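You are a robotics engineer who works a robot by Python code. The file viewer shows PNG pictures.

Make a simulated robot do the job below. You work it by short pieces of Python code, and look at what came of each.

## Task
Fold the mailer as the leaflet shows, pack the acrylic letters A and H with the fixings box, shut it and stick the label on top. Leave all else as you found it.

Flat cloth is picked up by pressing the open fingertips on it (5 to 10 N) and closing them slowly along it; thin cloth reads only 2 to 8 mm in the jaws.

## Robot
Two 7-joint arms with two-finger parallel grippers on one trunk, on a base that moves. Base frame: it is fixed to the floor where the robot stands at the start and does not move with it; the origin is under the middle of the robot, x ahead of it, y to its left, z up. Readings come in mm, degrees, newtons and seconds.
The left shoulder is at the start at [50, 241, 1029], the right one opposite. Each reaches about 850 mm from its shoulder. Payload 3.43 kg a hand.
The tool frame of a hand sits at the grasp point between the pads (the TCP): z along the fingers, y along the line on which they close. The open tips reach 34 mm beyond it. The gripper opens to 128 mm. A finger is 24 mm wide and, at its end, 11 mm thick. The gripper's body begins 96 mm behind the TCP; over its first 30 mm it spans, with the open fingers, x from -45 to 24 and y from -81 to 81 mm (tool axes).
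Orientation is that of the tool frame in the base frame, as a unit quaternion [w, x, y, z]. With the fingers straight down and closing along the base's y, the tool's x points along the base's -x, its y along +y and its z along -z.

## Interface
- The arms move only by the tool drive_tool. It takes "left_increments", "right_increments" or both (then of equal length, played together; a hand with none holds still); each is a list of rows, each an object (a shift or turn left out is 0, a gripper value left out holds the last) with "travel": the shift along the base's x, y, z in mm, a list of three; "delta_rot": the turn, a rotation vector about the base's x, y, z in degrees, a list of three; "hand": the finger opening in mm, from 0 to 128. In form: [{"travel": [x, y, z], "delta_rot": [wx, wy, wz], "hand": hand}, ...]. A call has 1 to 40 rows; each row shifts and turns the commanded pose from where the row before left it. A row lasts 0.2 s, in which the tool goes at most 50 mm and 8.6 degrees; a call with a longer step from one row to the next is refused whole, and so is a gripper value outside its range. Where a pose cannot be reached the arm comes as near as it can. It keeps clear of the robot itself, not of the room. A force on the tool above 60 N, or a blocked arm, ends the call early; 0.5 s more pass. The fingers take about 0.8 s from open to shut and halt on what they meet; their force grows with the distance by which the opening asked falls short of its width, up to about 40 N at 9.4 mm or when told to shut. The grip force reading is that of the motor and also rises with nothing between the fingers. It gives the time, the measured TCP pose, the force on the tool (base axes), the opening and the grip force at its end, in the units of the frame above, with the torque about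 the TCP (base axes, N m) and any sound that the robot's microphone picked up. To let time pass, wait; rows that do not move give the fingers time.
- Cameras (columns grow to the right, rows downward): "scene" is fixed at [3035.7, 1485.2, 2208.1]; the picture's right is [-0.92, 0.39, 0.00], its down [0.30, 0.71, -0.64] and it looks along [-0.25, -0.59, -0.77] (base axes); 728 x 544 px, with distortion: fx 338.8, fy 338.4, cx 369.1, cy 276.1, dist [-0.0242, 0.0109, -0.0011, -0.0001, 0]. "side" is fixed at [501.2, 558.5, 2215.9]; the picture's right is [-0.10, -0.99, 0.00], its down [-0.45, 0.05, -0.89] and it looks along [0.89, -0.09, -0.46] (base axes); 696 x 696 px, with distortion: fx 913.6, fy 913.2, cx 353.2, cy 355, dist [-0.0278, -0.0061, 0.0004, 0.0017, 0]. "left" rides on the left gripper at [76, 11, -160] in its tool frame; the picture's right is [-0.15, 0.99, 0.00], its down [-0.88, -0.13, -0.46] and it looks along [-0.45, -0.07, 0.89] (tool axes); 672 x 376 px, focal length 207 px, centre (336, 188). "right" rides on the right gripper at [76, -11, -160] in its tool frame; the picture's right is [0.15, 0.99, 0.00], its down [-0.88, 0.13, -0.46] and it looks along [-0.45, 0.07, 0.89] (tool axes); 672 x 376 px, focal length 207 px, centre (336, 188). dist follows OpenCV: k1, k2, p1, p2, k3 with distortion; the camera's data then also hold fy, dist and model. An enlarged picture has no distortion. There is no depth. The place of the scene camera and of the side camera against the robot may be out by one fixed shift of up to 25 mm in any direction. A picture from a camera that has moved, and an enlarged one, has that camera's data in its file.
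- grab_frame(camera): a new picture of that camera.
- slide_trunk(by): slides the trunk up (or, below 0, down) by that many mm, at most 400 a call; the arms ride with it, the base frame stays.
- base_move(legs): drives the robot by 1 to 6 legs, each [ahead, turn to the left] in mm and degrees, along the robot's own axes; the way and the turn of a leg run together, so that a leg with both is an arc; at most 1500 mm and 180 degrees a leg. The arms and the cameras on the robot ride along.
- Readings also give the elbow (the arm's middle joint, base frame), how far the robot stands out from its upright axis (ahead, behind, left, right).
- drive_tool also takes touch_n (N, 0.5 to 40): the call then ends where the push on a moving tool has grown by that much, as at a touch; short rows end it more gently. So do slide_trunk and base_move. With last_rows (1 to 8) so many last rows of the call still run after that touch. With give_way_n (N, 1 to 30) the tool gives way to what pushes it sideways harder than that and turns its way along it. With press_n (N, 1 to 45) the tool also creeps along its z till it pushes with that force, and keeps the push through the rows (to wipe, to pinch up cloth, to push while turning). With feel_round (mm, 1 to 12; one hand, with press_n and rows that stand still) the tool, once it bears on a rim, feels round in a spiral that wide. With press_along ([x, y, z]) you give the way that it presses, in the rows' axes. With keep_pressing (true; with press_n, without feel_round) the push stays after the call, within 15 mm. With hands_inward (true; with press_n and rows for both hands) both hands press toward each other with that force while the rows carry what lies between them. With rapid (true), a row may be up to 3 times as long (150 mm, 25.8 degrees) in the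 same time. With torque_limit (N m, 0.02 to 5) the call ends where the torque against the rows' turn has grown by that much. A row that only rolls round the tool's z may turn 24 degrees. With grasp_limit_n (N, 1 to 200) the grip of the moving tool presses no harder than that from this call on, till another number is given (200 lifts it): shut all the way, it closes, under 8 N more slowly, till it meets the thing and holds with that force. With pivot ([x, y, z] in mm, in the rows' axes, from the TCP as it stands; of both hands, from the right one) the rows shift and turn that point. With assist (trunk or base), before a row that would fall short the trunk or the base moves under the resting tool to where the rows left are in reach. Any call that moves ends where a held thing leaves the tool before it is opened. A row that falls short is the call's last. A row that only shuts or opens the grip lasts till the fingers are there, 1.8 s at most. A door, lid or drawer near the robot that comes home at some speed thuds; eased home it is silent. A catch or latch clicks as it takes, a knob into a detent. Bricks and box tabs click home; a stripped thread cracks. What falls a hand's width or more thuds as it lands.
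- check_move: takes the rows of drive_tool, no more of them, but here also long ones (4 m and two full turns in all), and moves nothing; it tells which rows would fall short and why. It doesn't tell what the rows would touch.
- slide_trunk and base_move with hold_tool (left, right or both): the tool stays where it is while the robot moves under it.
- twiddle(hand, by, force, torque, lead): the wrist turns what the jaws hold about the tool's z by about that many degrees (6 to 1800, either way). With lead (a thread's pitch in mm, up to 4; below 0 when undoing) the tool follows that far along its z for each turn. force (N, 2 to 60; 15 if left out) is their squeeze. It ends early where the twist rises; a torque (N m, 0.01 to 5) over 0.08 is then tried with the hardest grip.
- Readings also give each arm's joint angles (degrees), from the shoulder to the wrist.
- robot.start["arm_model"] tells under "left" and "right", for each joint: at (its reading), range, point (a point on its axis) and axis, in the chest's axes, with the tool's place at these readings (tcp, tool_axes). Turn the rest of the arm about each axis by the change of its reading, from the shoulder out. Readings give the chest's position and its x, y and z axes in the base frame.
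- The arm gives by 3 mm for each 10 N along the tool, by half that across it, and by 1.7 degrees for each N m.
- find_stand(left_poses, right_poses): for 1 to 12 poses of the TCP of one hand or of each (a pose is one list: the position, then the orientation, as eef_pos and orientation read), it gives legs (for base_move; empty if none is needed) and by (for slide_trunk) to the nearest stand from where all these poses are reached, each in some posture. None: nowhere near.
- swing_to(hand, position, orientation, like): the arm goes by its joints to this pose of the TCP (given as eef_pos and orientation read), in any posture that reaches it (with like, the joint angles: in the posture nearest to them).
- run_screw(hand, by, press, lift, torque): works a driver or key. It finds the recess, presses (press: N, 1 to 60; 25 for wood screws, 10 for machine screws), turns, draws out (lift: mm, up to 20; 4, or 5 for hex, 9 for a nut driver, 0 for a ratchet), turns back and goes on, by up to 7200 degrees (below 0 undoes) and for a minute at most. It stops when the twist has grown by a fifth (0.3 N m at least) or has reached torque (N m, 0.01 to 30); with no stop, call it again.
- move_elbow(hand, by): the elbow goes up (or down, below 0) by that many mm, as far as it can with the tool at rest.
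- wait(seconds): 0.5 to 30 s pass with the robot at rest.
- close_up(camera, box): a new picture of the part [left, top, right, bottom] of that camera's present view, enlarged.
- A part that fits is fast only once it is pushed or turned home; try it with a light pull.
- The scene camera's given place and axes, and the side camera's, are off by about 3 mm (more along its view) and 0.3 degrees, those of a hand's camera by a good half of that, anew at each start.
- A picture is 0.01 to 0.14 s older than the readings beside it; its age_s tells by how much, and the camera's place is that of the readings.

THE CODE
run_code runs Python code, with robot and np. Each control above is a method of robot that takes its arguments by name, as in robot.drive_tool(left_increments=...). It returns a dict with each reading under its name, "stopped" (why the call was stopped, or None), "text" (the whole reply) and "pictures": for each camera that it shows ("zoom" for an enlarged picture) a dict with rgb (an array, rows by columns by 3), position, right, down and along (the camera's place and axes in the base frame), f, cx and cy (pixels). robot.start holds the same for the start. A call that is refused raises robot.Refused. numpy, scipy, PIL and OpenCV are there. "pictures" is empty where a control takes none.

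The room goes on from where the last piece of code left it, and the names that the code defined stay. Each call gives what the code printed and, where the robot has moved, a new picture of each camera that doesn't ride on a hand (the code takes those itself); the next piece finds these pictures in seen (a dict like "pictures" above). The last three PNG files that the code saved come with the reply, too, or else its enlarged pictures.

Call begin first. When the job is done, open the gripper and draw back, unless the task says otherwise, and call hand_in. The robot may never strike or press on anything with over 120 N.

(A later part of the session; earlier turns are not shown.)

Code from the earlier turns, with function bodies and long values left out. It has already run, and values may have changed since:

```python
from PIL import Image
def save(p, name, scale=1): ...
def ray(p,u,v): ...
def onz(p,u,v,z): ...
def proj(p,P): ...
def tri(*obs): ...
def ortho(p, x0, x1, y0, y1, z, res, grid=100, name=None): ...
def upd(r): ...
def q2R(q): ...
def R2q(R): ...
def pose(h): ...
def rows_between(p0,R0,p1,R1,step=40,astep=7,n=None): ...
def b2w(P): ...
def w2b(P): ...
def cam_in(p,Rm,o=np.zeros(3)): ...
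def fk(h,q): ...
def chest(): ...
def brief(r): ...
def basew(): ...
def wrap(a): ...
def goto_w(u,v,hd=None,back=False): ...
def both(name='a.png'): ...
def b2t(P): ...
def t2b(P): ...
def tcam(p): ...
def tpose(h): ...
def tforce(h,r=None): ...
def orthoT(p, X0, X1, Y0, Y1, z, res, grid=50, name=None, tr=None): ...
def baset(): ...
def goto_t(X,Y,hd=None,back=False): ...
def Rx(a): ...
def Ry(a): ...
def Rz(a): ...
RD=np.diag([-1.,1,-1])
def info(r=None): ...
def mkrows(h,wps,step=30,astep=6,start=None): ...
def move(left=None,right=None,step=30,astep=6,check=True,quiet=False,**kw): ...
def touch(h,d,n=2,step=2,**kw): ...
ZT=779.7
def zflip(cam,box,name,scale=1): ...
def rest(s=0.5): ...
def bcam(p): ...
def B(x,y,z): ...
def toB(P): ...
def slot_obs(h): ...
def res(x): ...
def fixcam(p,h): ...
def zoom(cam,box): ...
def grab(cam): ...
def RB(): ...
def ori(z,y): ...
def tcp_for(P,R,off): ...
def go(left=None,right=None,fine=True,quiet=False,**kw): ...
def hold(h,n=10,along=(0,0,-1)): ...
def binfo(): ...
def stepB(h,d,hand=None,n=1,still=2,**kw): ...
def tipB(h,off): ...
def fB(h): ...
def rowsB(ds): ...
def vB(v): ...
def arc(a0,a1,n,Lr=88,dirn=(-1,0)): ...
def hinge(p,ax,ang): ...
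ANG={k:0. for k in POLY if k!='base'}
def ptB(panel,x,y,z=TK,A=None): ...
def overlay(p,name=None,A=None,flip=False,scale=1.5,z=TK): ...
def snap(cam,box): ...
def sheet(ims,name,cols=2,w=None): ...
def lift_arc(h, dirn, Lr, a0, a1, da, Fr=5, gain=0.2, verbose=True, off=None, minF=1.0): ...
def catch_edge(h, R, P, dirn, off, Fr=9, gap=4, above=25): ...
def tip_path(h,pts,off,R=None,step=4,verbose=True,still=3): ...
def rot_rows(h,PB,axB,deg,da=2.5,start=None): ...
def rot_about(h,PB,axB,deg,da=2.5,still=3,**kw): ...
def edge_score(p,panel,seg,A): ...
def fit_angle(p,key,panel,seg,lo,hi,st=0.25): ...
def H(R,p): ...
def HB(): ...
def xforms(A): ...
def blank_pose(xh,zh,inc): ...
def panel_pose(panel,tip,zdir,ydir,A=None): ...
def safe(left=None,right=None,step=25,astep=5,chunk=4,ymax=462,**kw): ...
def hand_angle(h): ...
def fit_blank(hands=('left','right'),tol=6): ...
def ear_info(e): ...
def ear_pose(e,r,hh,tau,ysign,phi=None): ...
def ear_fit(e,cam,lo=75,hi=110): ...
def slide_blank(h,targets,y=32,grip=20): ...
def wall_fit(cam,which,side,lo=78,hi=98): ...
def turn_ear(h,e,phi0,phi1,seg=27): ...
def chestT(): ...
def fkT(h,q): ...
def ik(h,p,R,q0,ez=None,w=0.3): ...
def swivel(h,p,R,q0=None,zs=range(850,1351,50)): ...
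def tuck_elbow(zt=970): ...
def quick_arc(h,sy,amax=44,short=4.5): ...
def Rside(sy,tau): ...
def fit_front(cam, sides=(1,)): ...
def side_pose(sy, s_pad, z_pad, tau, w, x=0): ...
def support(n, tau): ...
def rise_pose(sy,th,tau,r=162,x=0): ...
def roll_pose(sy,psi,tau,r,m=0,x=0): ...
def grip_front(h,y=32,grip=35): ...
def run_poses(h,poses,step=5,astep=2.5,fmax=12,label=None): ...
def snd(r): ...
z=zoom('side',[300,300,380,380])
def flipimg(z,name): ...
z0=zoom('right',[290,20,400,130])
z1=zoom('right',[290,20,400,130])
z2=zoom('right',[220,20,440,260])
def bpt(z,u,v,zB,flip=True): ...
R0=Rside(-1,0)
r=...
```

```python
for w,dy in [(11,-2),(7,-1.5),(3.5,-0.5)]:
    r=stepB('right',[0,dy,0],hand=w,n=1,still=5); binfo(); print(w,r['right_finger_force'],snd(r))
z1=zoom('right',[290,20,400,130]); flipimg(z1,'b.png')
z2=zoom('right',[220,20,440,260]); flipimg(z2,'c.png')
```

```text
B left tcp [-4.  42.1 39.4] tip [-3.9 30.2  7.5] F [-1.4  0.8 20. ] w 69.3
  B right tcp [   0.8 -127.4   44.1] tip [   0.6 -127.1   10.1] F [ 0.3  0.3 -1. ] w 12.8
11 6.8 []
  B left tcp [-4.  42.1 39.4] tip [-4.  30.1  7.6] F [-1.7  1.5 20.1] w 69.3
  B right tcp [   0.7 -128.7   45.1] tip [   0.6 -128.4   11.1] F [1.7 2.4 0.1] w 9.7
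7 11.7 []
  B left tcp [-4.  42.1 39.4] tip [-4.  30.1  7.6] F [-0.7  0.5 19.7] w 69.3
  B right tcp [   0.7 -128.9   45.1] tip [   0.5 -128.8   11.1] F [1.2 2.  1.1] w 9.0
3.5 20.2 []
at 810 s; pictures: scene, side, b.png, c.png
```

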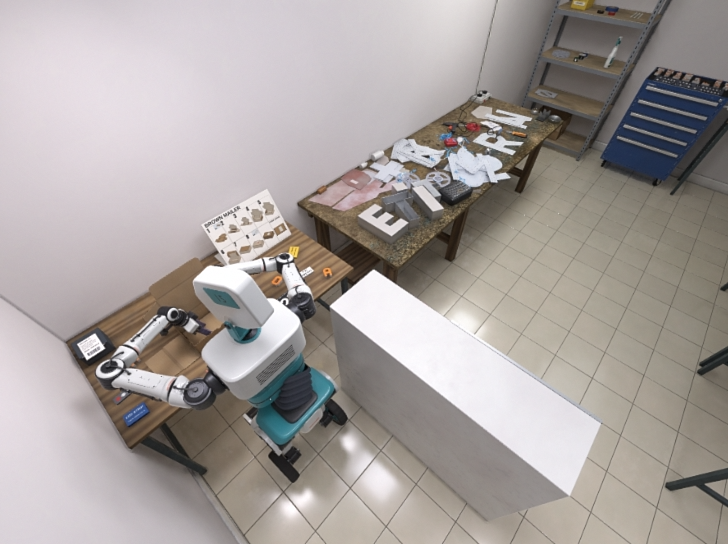

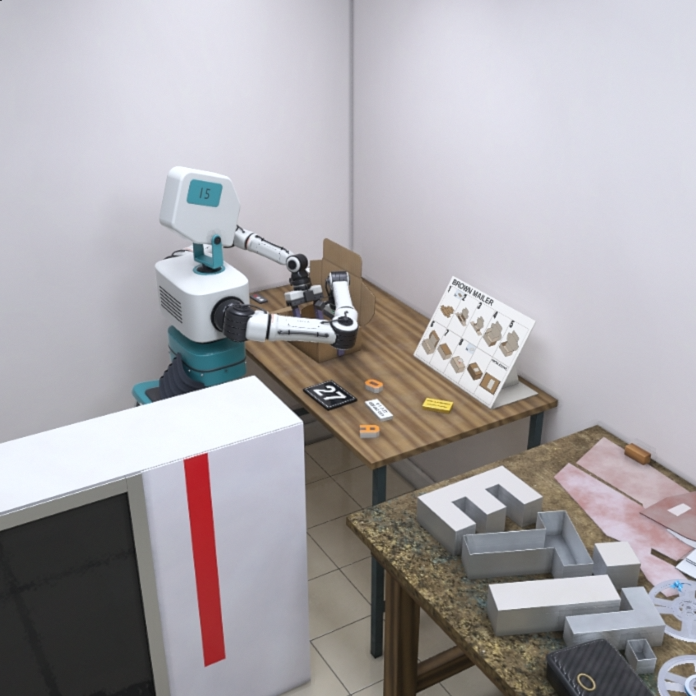

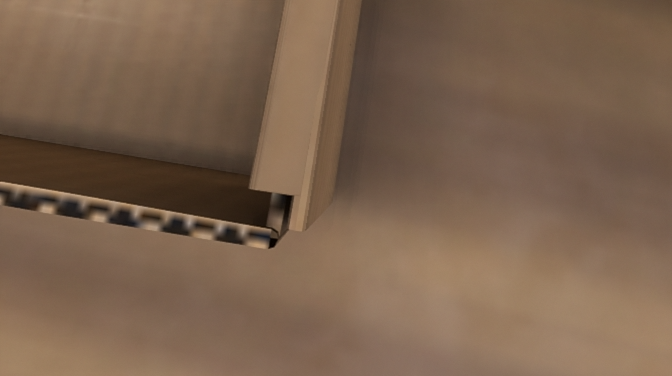

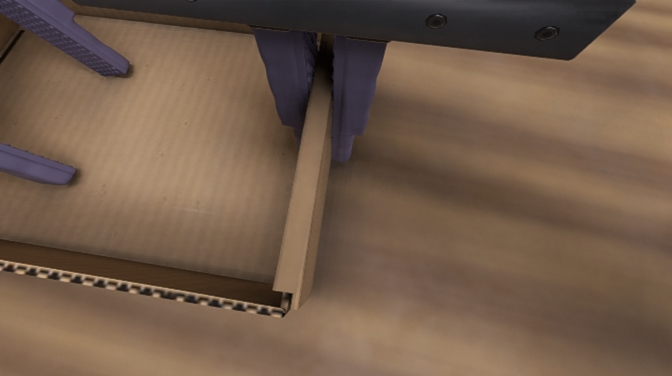

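```python
r=stepB('right',[0,0,0],hand=0,n=1,still=5); binfo(); print(r['right_finger_force'],snd(r))
r=stepB('right',[0,0,0],hand=30,n=1,still=6); binfo(); print(r['right_finger_force'],snd(r)); print([k for k in r.keys()])
z1=zoom('right',[290,20,400,130]); flipimg(z1,'b.png')
z2=zoom('right',[220,20,440,260]); flipimg(z2,'c.png')
```

```text
B left tcp [-4.  42.1 39.4] tip [-3.9 30.2  7.5] F [-1.3  1.2 19.8] w 69.3
  B right tcp [   0.7 -128.9   45.1] tip [   0.6 -129.    11.1] F [-1.4  0.6  1.1] w 8.6
40.4 []
  B left tcp [-4.  42.1 39.4] tip [-3.9 30.2  7.5] F [-0.8  1.9 19.4] w 69.3
  B right tcp [   1.2 -130.6   43.9] tip [   1.1 -130.5    9.9] F [0.1 0.3 0.1] w 29.7
0.1 []
['stopped', 'text', 't', 'left_eef_pos', 'left_orientation', 'left_contact_force', 'left_mean force', 'left_still pressing with', 'left_torque', 'left_gripper_width', 'left_finger_force', 'left_joint angles', 'left_elbow', 'right_eef_pos', 'right_orientation', 'right_contact_force', 'right_mean force', 'right_torque', 'right_gripper_width', 'right_finger_force', 'right_joint angles', 'right_elbow', "right joints allow a turn about the tool's z of", 'trunk travel left (down, up)', 'robot x, y, heading', 'stands out', 'chest position', 'chest axes', 'pictures']
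at 814 s; pictures: scene, side, b.png, c.png
```

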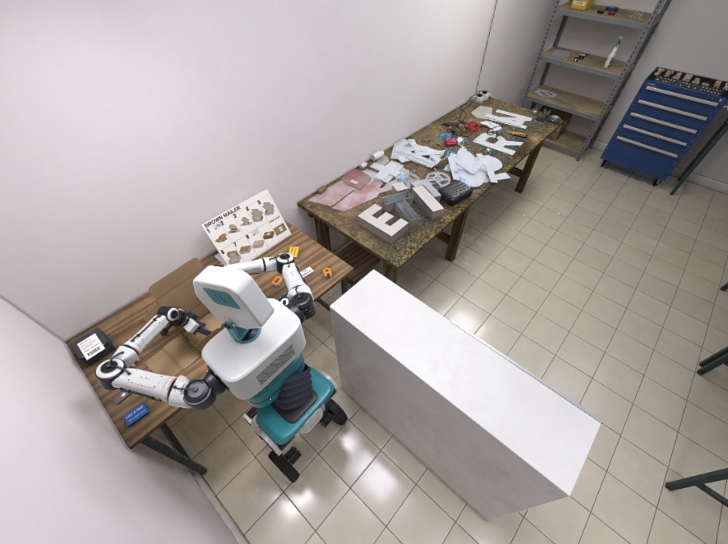

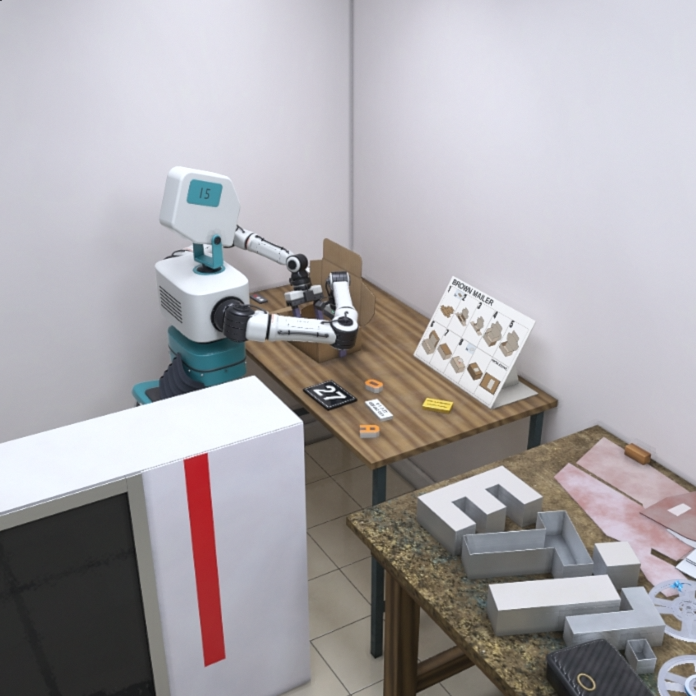

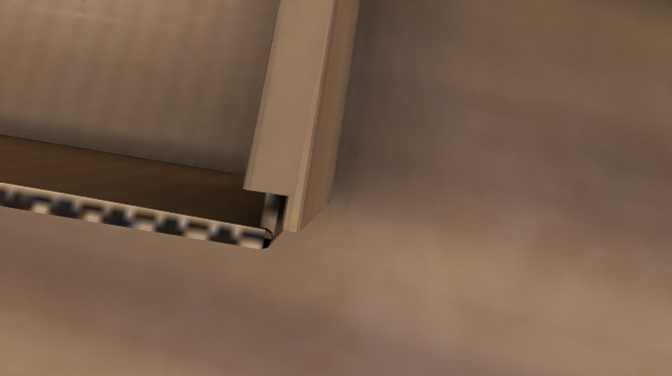

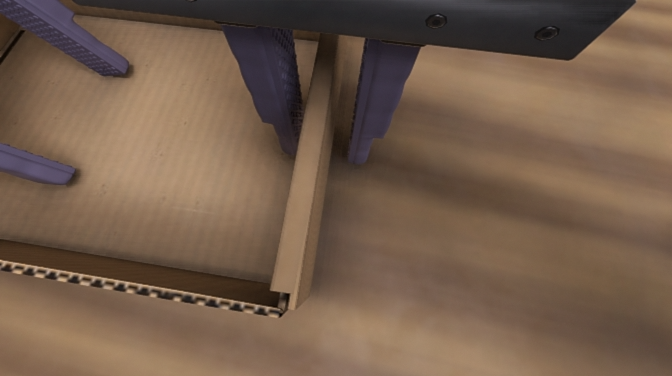

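```python
KNOWN=set(r.keys())|{'left_still pressing with','right_still pressing with',"left joints allow a turn about the tool's z of"}
_upd0=upd
def upd(r):
    for k in r:
        if k not in KNOWN: print('   >>',k,':',r[k] if k!='pictures' else '')
    for l in r['text'].split('\n'):
        if l.split(':')[0] not in r and l.strip(): print('   >>>',l)
    return _upd0(r)
r=stepB('right',[0,1.5,105],n=6); r=stepB('right',[0,-70,20],n=4)
r=stepB('left',[0,0,30],n=3)
binfo()
```

```text
  B left tcp [-7.3 43.5 59.9] tip [-7.4 31.9 28. ] F [ 1.1  1.  -0.2] w 69.4
  B right tcp [   2.1 -198.8  169.6] tip [   2.  -198.7  135.6] F [-0.5  0.4 -0.1] w 29.7
at 818 s; pictures: scene, side
```

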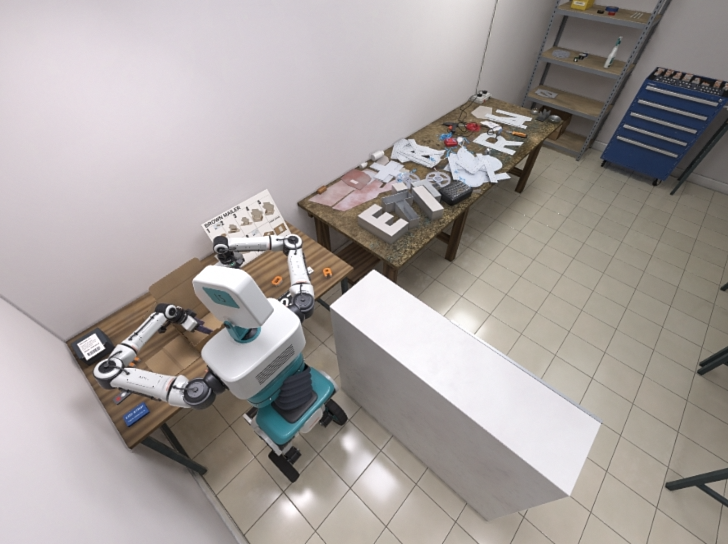

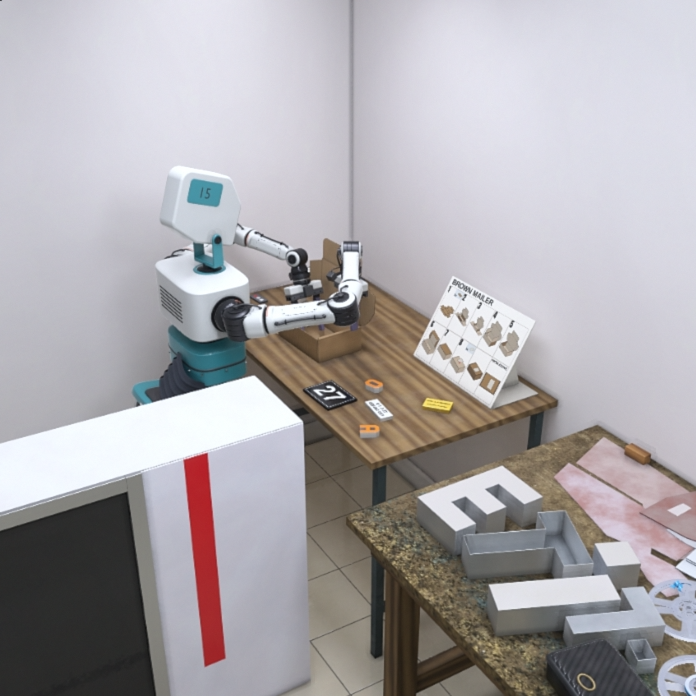

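```python
RL=RB()@Rx(-20)@Rz(-90)@RD
safe(left=[(tcp_for(B(-5,-70,35),RL,[0,0,34]),RL,0)])
ANG['stR']=90;ANG['siR']=90
z=zoom('left',[250,170,420,265]); flipimg(z,'a.png'); overlay(z,'b.png',flip=True); overlay(grab('left'),'c.png',flip=True)
```

```text
at 821 s; pictures: scene, side, a.png, b.png, c.png
```

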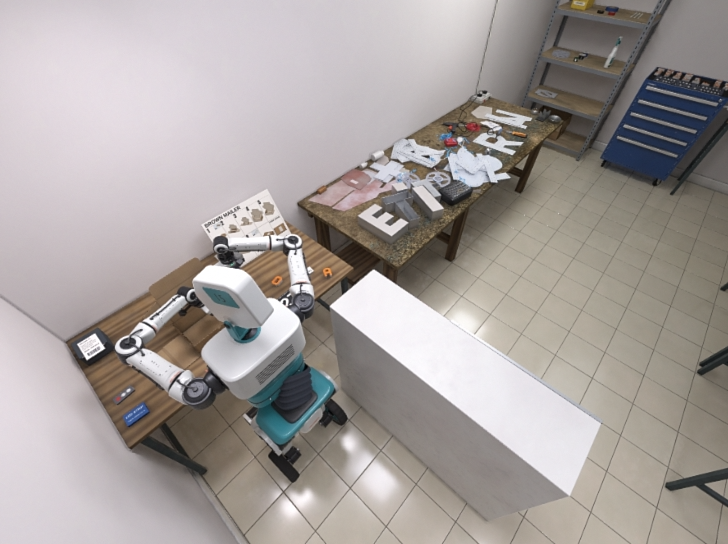

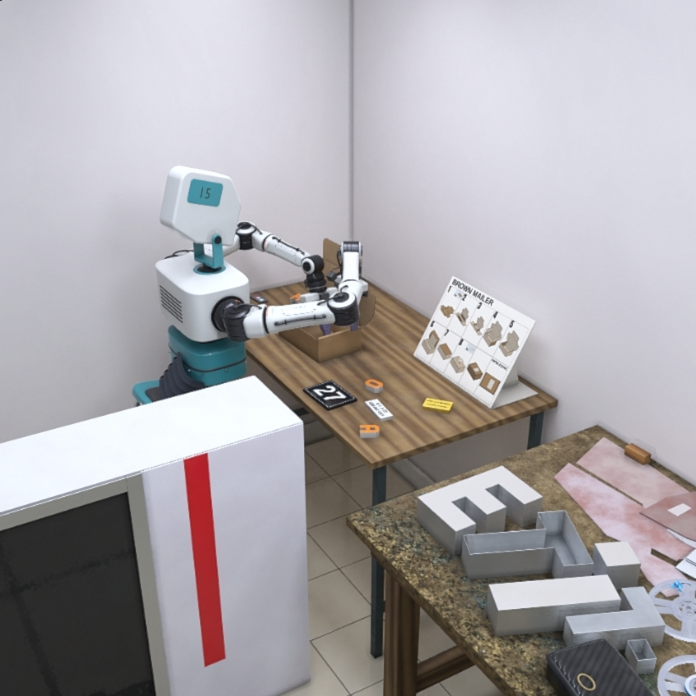

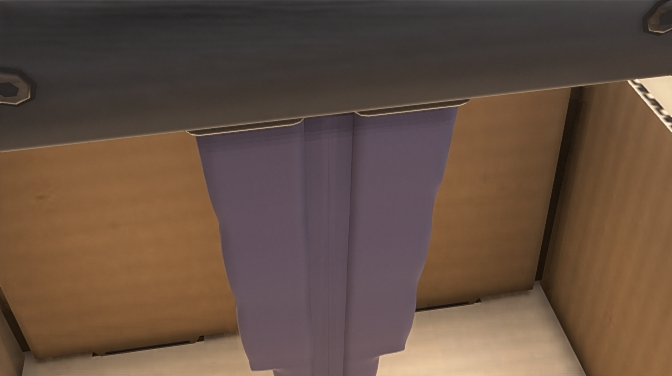

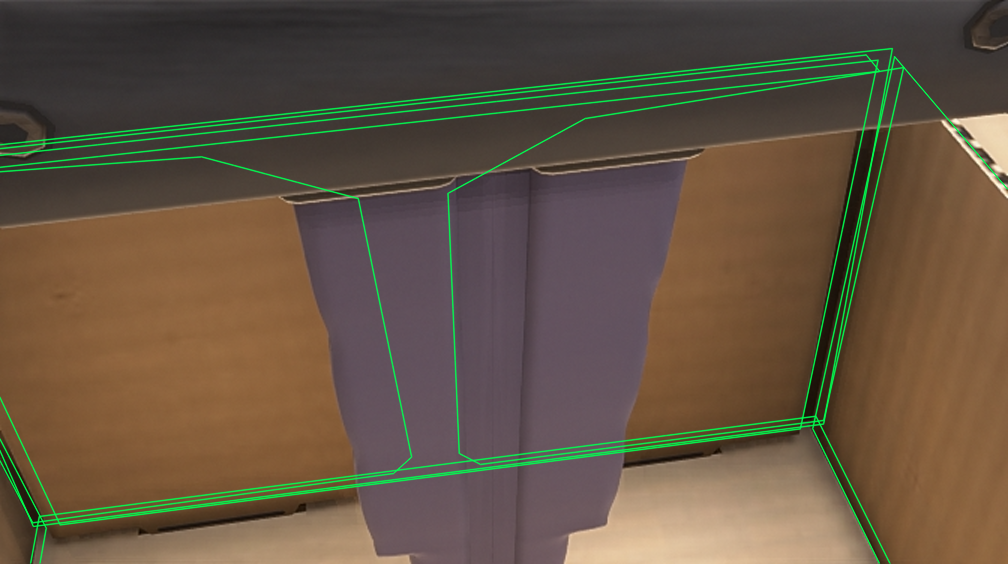

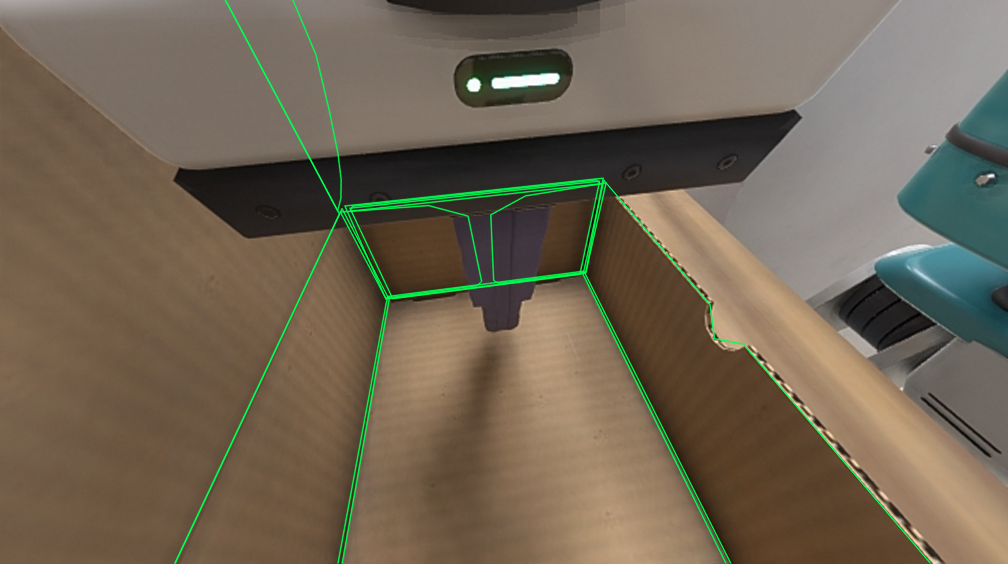

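```python
g=grab('left'); tc=tcam(g)
for nm,x in(('a.png',46),('b.png',-46)):
    uv=proj(tc,np.array([B(x,-124,3)]))[0]; z=zoom('left',[int(uv[0]-28),int(uv[1]-16),int(uv[0]+28),int(uv[1]+16)])
    im=np.asarray(z['rgb']).astype(float)[::-1,::-1]; im=255*(im/255)**0.6
    Image.fromarray(im.astype(np.uint8)).resize((1008,564),Image.BICUBIC).save(nm)
```

```text
at 821 s; pictures: a.png, b.png
```

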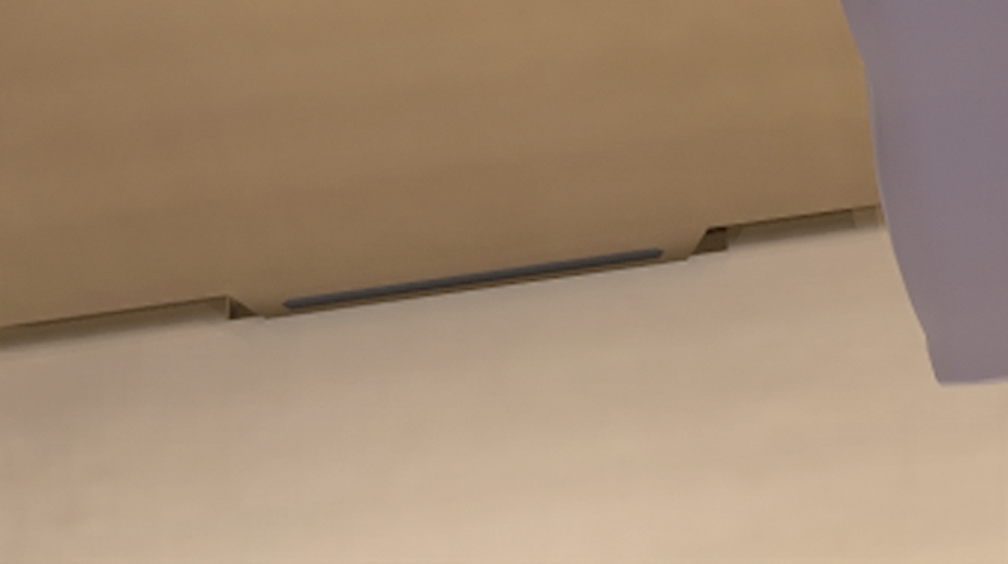

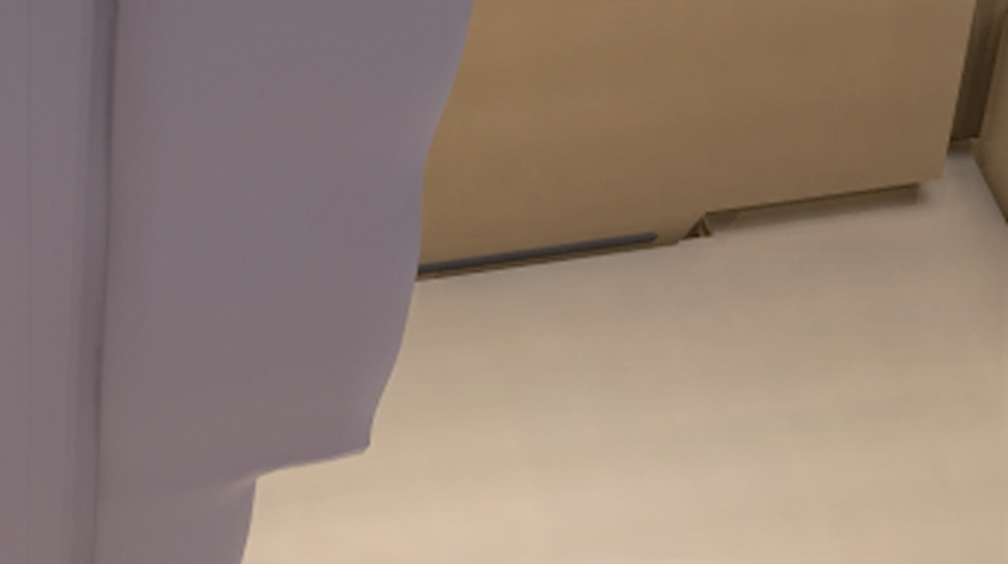

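```python
safe(left=[(tcp_for(B(-5,20,35),RL,[0,0,34]),RL,0)])
go(right=[(B(0,-129,105+34),R0,0)],step=15,quiet=True)
r=touch('right',[0,0,-20],n=2,step=1.5); binfo()
for N in (6,12,20):
    r=upd(robot.drive_tool(right_increments=[{'travel':[0,0,0]}]*8,press_n=N)); p,R=tpose('right'); print(N,toB(p+R[:,2]*34).round(2),fB('right').round(1),snd(r))
z=zoom('left',[280,180,390,245]); flipimg(z,'a.png')
```

```text
>> stopped in row 9 (right hand) : the force on the tool changed by as much as was asked; the commanded pose now lies on the row's line, as far along as the tool got
t=828.5 stop=stopped in row 9 (right hand): the force on the tool changed by as much as was asked; the commanded pose now lies on the row's line, as far along as the tool got
 left: tcp=[234.5  39.1 846. ] z=[ 0.02 -0.34 -0.94] y=[ 1.    0.06 -0.  ] F=[-0.2 -0.6  0.5] w=0.2 ff=18.2 el=[  78.  376. 1111.] q=[102, 32, -104, 99, 108, -63, -26]
 right: tcp=[ 251.7 -120.2  908.2] z=[ 0.01 -0.   -1.  ] y=[-0.06  1.   -0.  ] F=[0.  0.  0.4] w=0.2 ff=31.0 el=[ 118. -387. 1098.] q=[97, 29, -85, 93, -83, 98, -116]
  B left tcp [-6.6 31.8 66.3] tip [-6.7 20.1 34.4] F [-0.2 -0.6  0.5] w 0.2
  B right tcp [   0.7 -128.3  128.5] tip [   0.9 -128.4   94.5] F [0.  0.  0.4] w 0.2
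6 [   0.79 -128.25   94.  ] [ 0.  -1.3  5.3] []
12 [   0.85 -130.19   92.9 ] [-0.1 -1.8 11.9] []
20 [   0.9 -129.7   92.7] [ 0.1 -1.7 20.3] []
at 834 s; pictures: scene, side, a.png
```

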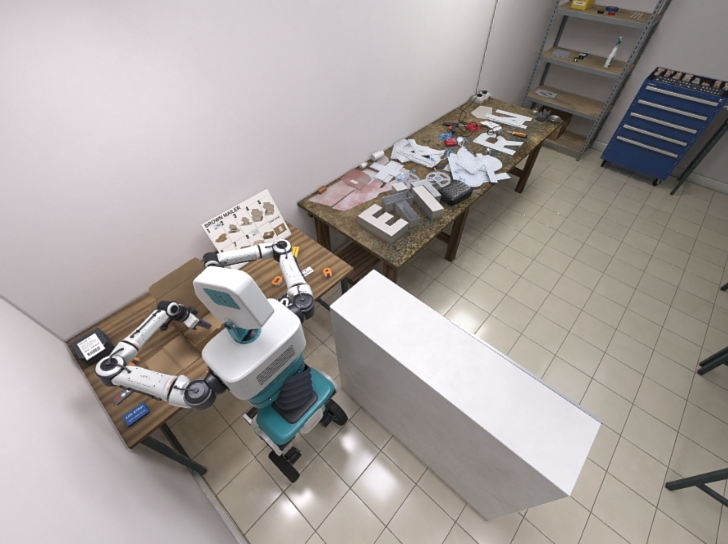

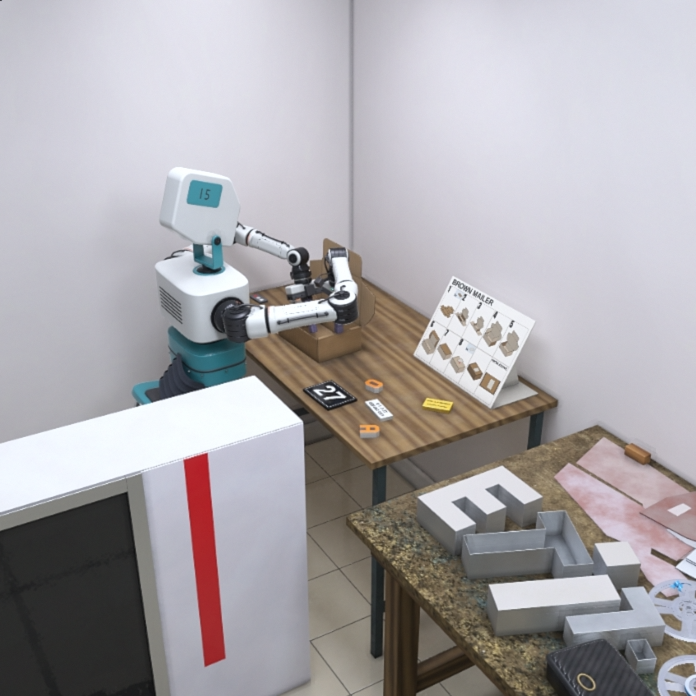

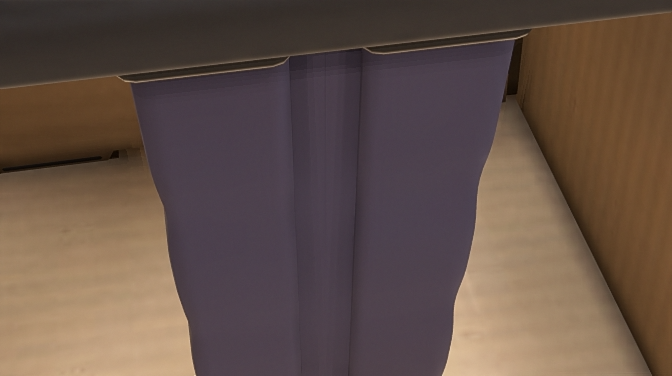

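```python
r=stepB('right',[0,0,25],n=3); r=stepB('right',[0,-70,20],n=4)
safe(left=[(tcp_for(B(-5,-70,35),RL,[0,0,34]),RL,0)])
def tabshots(cam,y,names=('a.png','b.png'),hw=28,zz=3):
    g=grab(cam); tc=tcam(g); out=[]
    for nm,x in zip(names,(46,-46)):
        uv=proj(tc,np.array([B(x,y,zz)]))[0]; z=zoom(cam,[int(uv[0]-hw),int(uv[1]-hw*4/7),int(uv[0]+hw),int(uv[1]+hw*4/7)])
        im=np.asarray(z['rgb']).astype(float)[::-1,::-1]; im=255*(im/255)**0.6
        Image.fromarray(im.astype(np.uint8)).resize((1008,564),Image.BICUBIC).save(nm); out.append(z)
    return out
ZZ=tabshots('left',-124)
```

```text
at 838 s; pictures: scene, side, a.png, b.png
```

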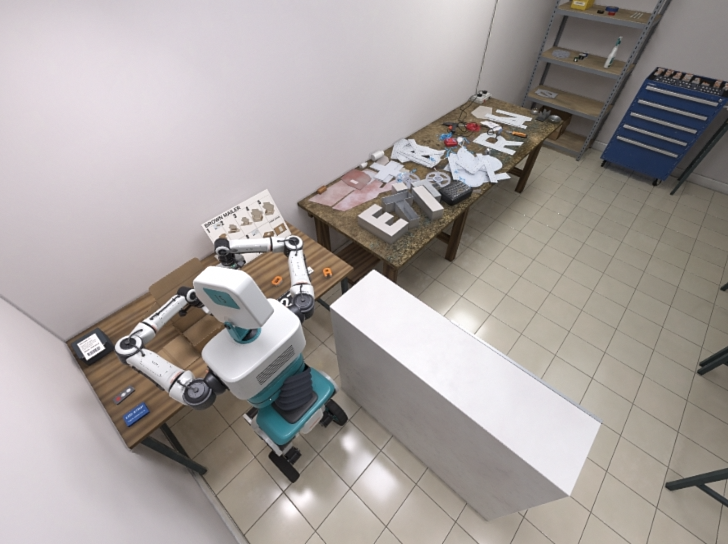

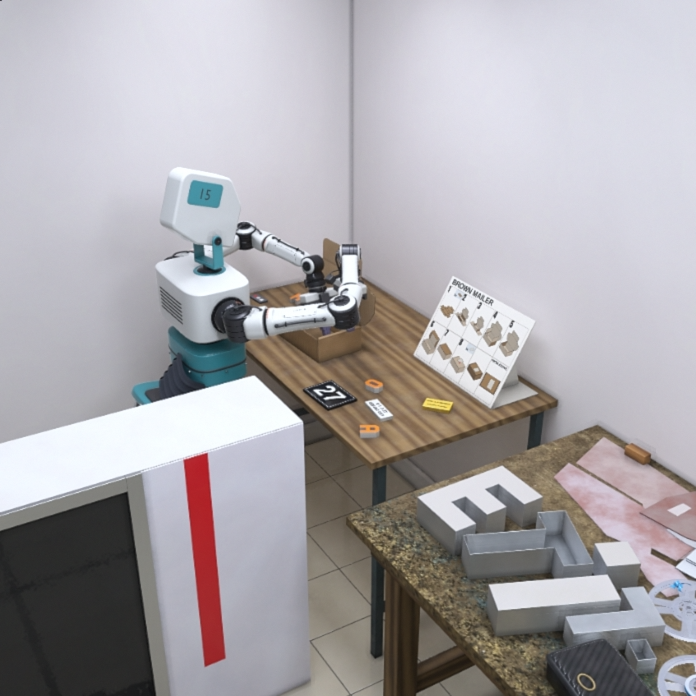

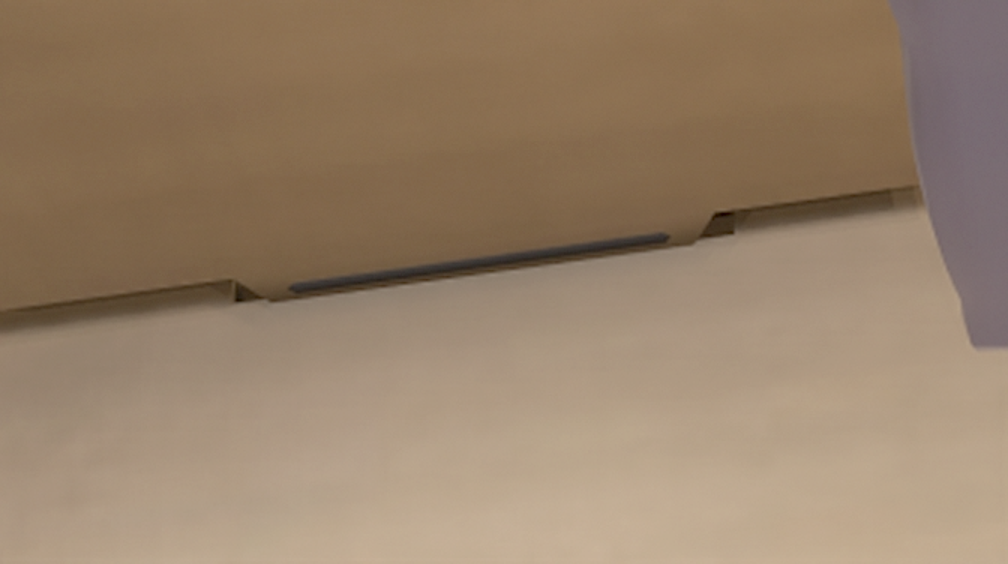

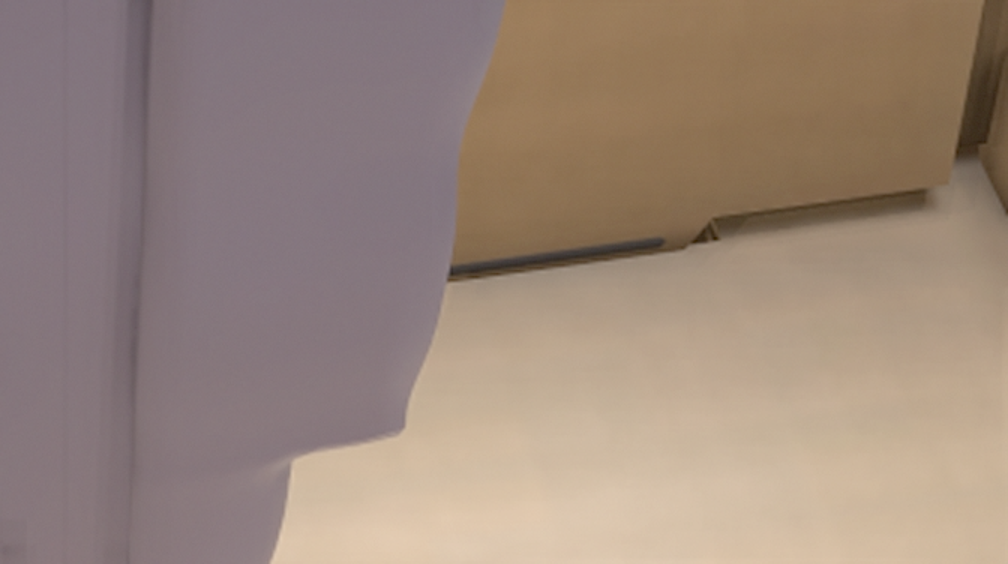

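```python
safe(left=[(tcp_for(B(-5,-20,60),RL,[0,0,34]),RL,0),(tcp_for(B(-5,0,125),RL,[0,0,34]),RL,0)])
R1=RB()@RD
safe(left=[(tcp_for(B(-5,40,125),RL,[0,0,34]),RL,0),(tcp_for(B(-10,80,125),R1,[0,0,34]),R1,0)])
safe(left=[(tcp_for(B(-10,80,40),R1,[0,0,34]),R1,0)])
info()
ZZ=tabshots('left',124); overlay(grab('left'),'c.png',flip=True)
```

```text
t=849.5 stop=None
 left: tcp=[229.   88.  857.7] z=[-0. -0. -1.] y=[-0.06  1.   -0.  ] F=[ 0.6 -0.5  0.6] w=0.2 ff=18.3 el=[  80.  331. 1183.] q=[115, 23, -118, 97, 112, -71, 66]
 right: tcp=[ 254.4 -190.   940.9] z=[ 0. -0. -1.] y=[-0.06  1.   -0.01] F=[ 0.3 -0.1  0.2] w=0.2 ff=31.0 el=[  93. -435. 1110.] q=[99, 39, -83, 96, -82, 102, -123]
at 849 s; pictures: scene, side, a.png, b.png, c.png
```

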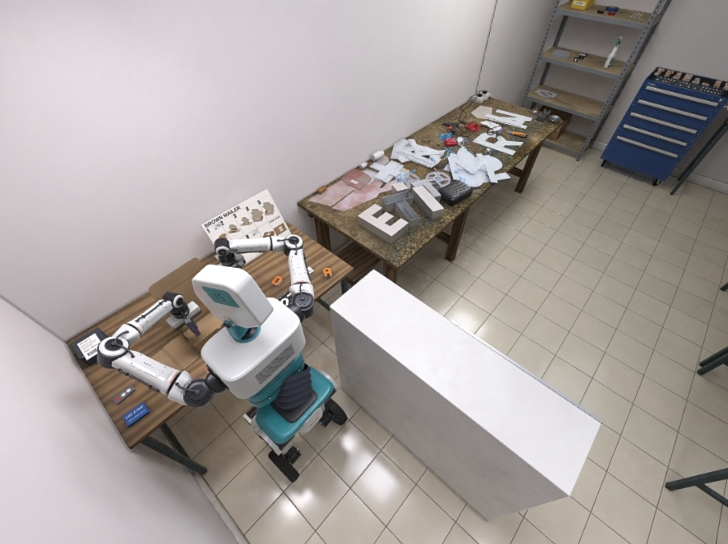

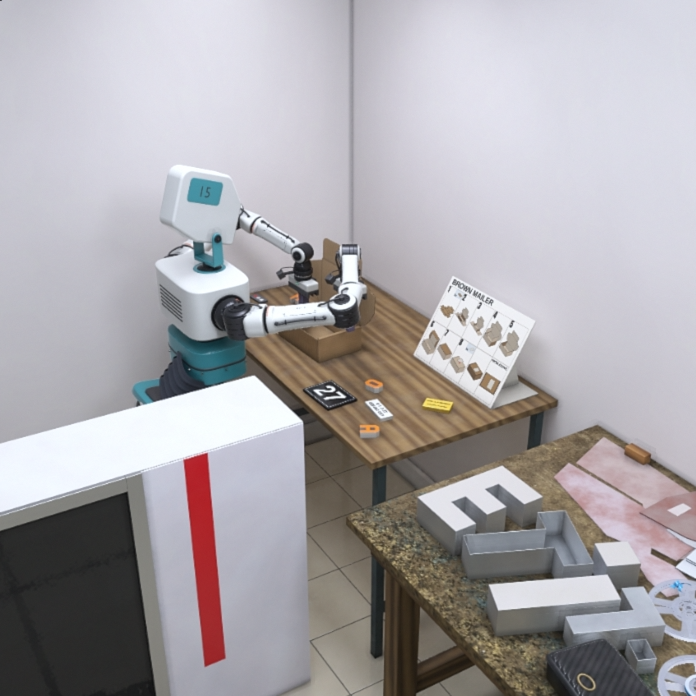

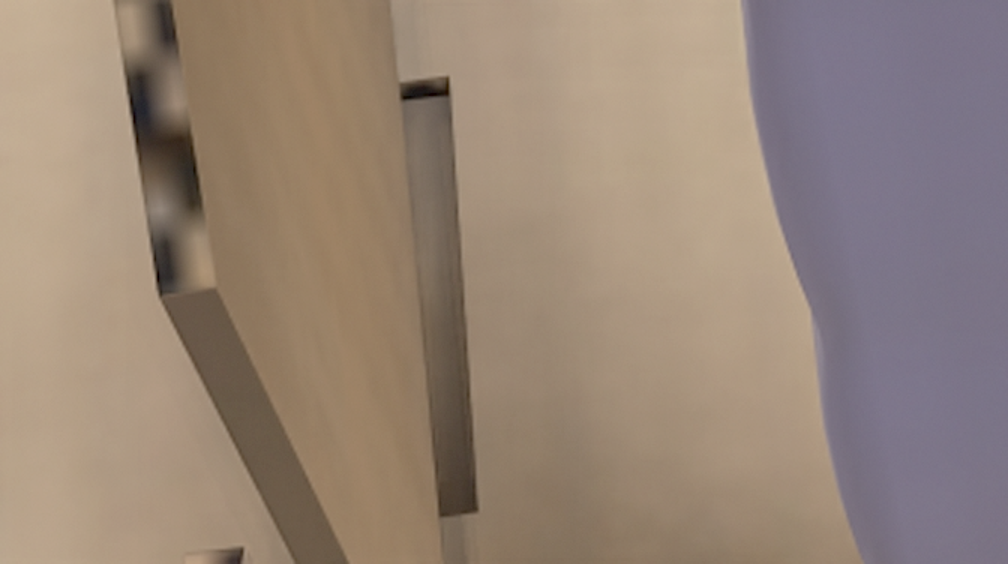

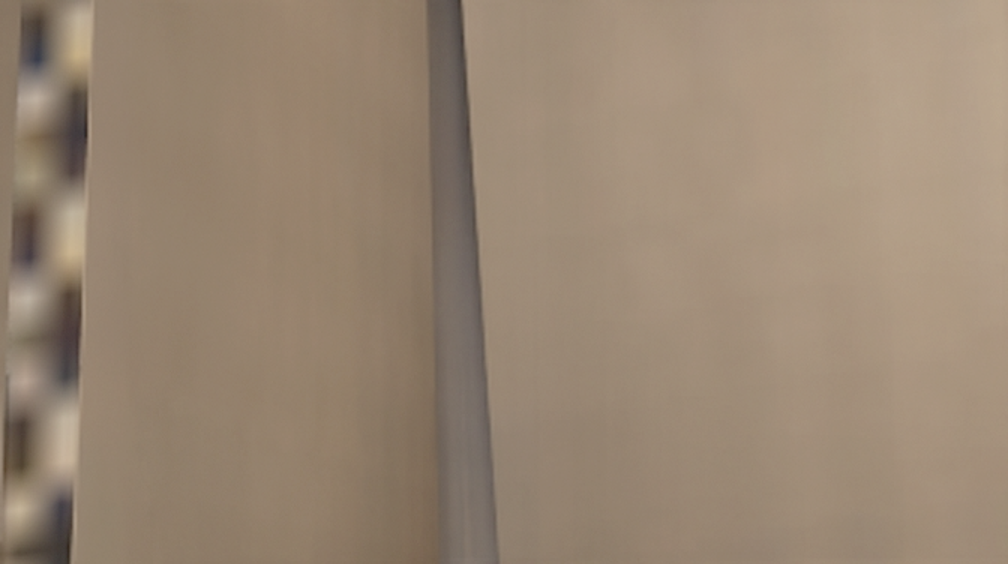

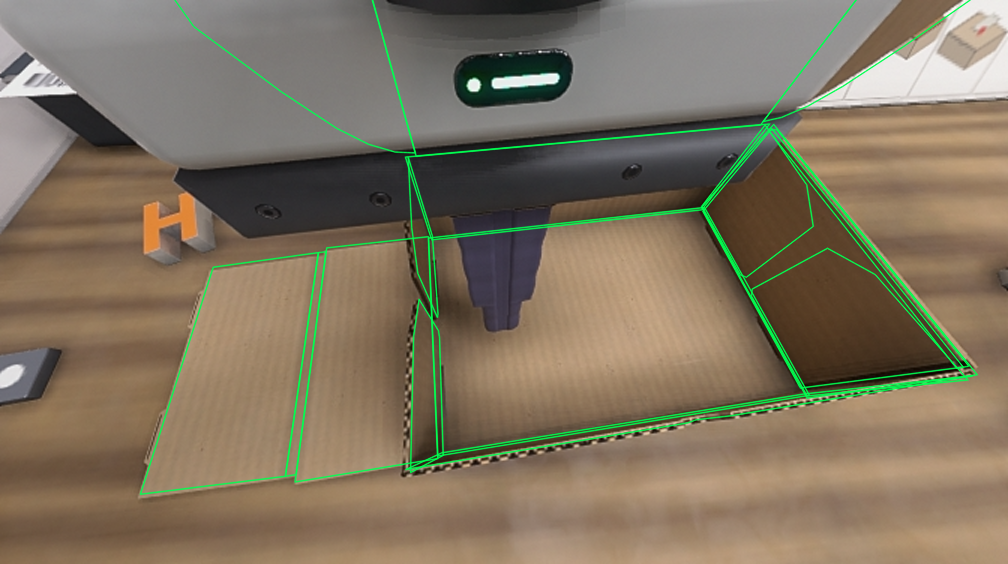

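```python
ZF=tabshots('left',314,hw=42); 
g=grab('left'); tc=tcam(g); uv=proj(tc,np.array([B(-46,-124,3)]))[0]; z=zoom('left',[int(uv[0]-56),int(uv[1]-32),int(uv[0]+56),int(uv[1]+32)])
im=np.asarray(z['rgb']).astype(float)[::-1,::-1]; im=255*(im/255)**0.5
Image.fromarray(im.astype(np.uint8)).resize((1008,564),Image.BICUBIC).save('c.png')
```

```text
at 849 s; pictures: a.png, b.png, c.png
```

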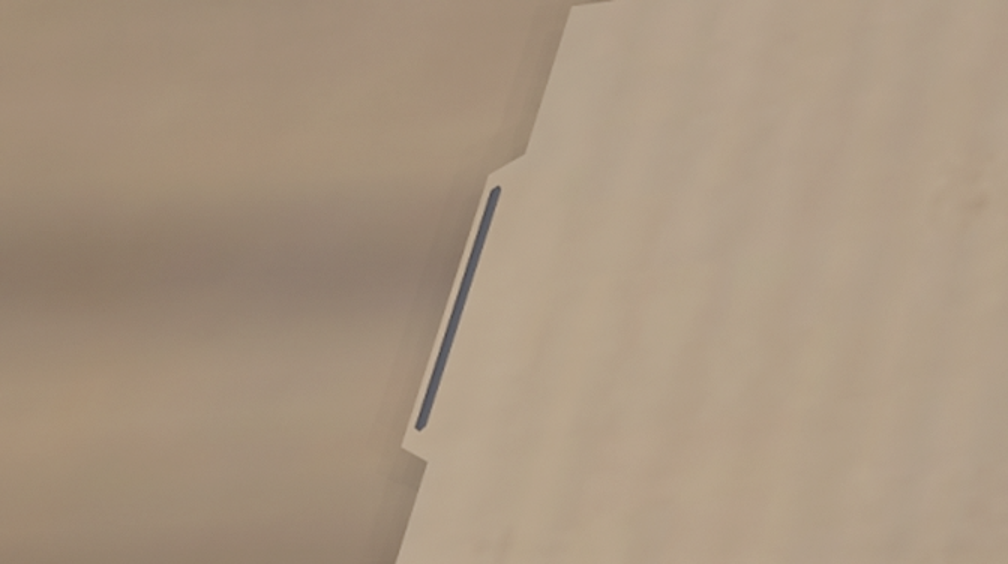

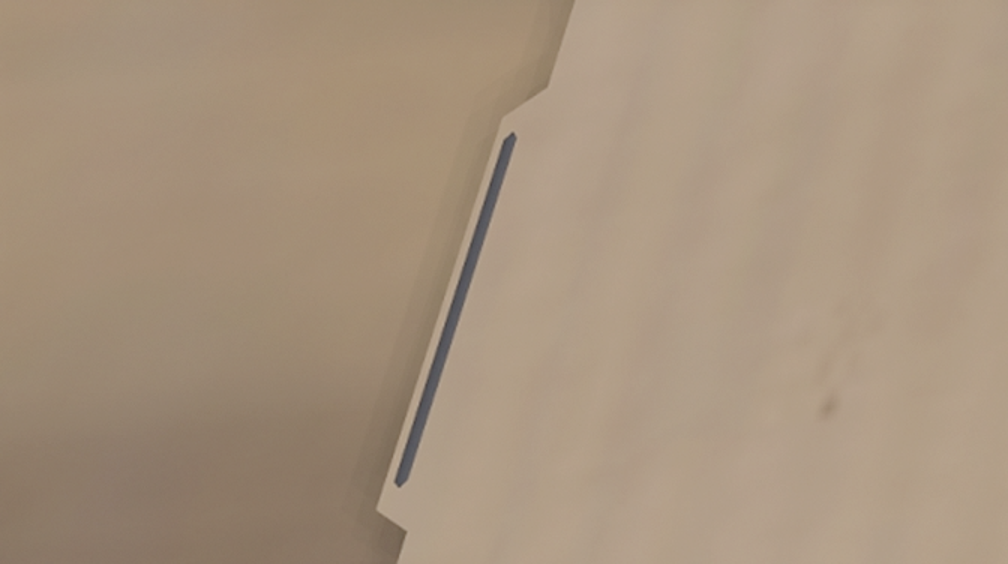

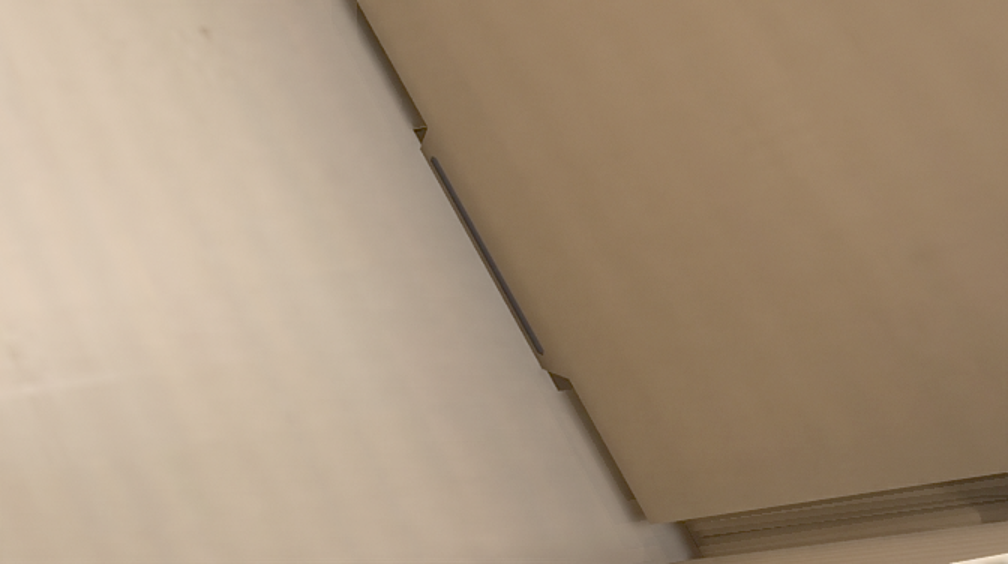

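```python
safe(left=[(tcp_for(B(-10,70,120),R1,[0,0,34]),R1,0),(tcp_for(B(-5,30,120),RL,[0,0,34]),RL,0)])
safe(left=[(tcp_for(B(-5,-20,35),RL,[0,0,34]),RL,0)])
def tabshot(cam,x,y,name=None,hw=28,zz=3):
    g=grab(cam); tc=tcam(g); uv=proj(tc,np.array([B(x,y,zz)]))[0]; z=zoom(cam,[int(uv[0]-hw),int(uv[1]-hw*4/7),int(uv[0]+hw),int(uv[1]+hw*4/7)])
    im=np.asarray(z['rgb']).astype(float)[::-1,::-1]; im=255*(im/255)**0.6
    if name: Image.fromarray(im.astype(np.uint8)).resize((1008,564),Image.BICUBIC).save(name)
    return z
tabshot('left',46,-124,'a.png',hw=22)
R2=Rside(-1,12)
go(right=[(tcp_for(B(0,-150,125),R2,[0,0,34]),R2,0),(tcp_for(B(0,-121,104),R2,[0,0,34]),R2,0)],step=15,quiet=True)
r=touch('right',[0,0,-20],n=2,step=1.5); binfo()
for N in (8,16,25):
    r=upd(robot.drive_tool(right_increments=[{'travel':[0,0,0]}]*8,press_n=N,press_along=[0,0,-1])); p,R=tpose('right'); print(N,toB(p+R[:,2]*34).round(2),fB('right').round(1),snd(r))
tabshot('left',46,-124,'b.png',hw=22); flipimg(zoom('right',[220,20,440,260]),'c.png')
```

```text
>> stopped in row 10 (right hand) : the force on the tool changed by as much as was asked; the commanded pose now lies on the row's line, as far along as the tool got
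t=864.6 stop=stopped in row 10 (right hand): the force on the tool changed by as much as was asked; the commanded pose now lies on the row's line, as far along as the tool got
 left: tcp=[237.9  -2.  846.8] z=[ 0.02 -0.34 -0.94] y=[1.   0.06 0.  ] F=[ 0.3  0.5 -0.1] w=0.2 ff=18.7 el=[  98.  343. 1112.] q=[100, 25, -102, 95, 106, -62, -23]
 right: tcp=[ 251.3 -121.9  906.5] z=[-0.01  0.21 -0.98] y=[-0.06  0.98  0.21] F=[ 0.2 -0.2  1. ] w=0.2 ff=31.0 el=[ 101. -420. 1078.] q=[92, 37, -80, 97, -81, 91, -120]
  B left tcp [-5.8 -9.5 67.1] tip [ -5.8 -21.1  35.2] F [ 0.4  0.5 -0.1] w 0.2
  B right tcp [   0.2 -129.9  126.8] tip [   0.3 -122.9   93.5] F [ 0.2 -0.2  1. ] w 0.2
8 [  -0.21 -122.07   92.36] [-0.7 -2.   7.9] []
16 [  -0.23 -121.92   91.89] [-2.6 -0.4 15.4] []
25 [  -0.19 -123.06   93.  ] [-3.  -1.2 24.5] []
at 870 s; pictures: scene, side, a.png, b.png, c.png
```

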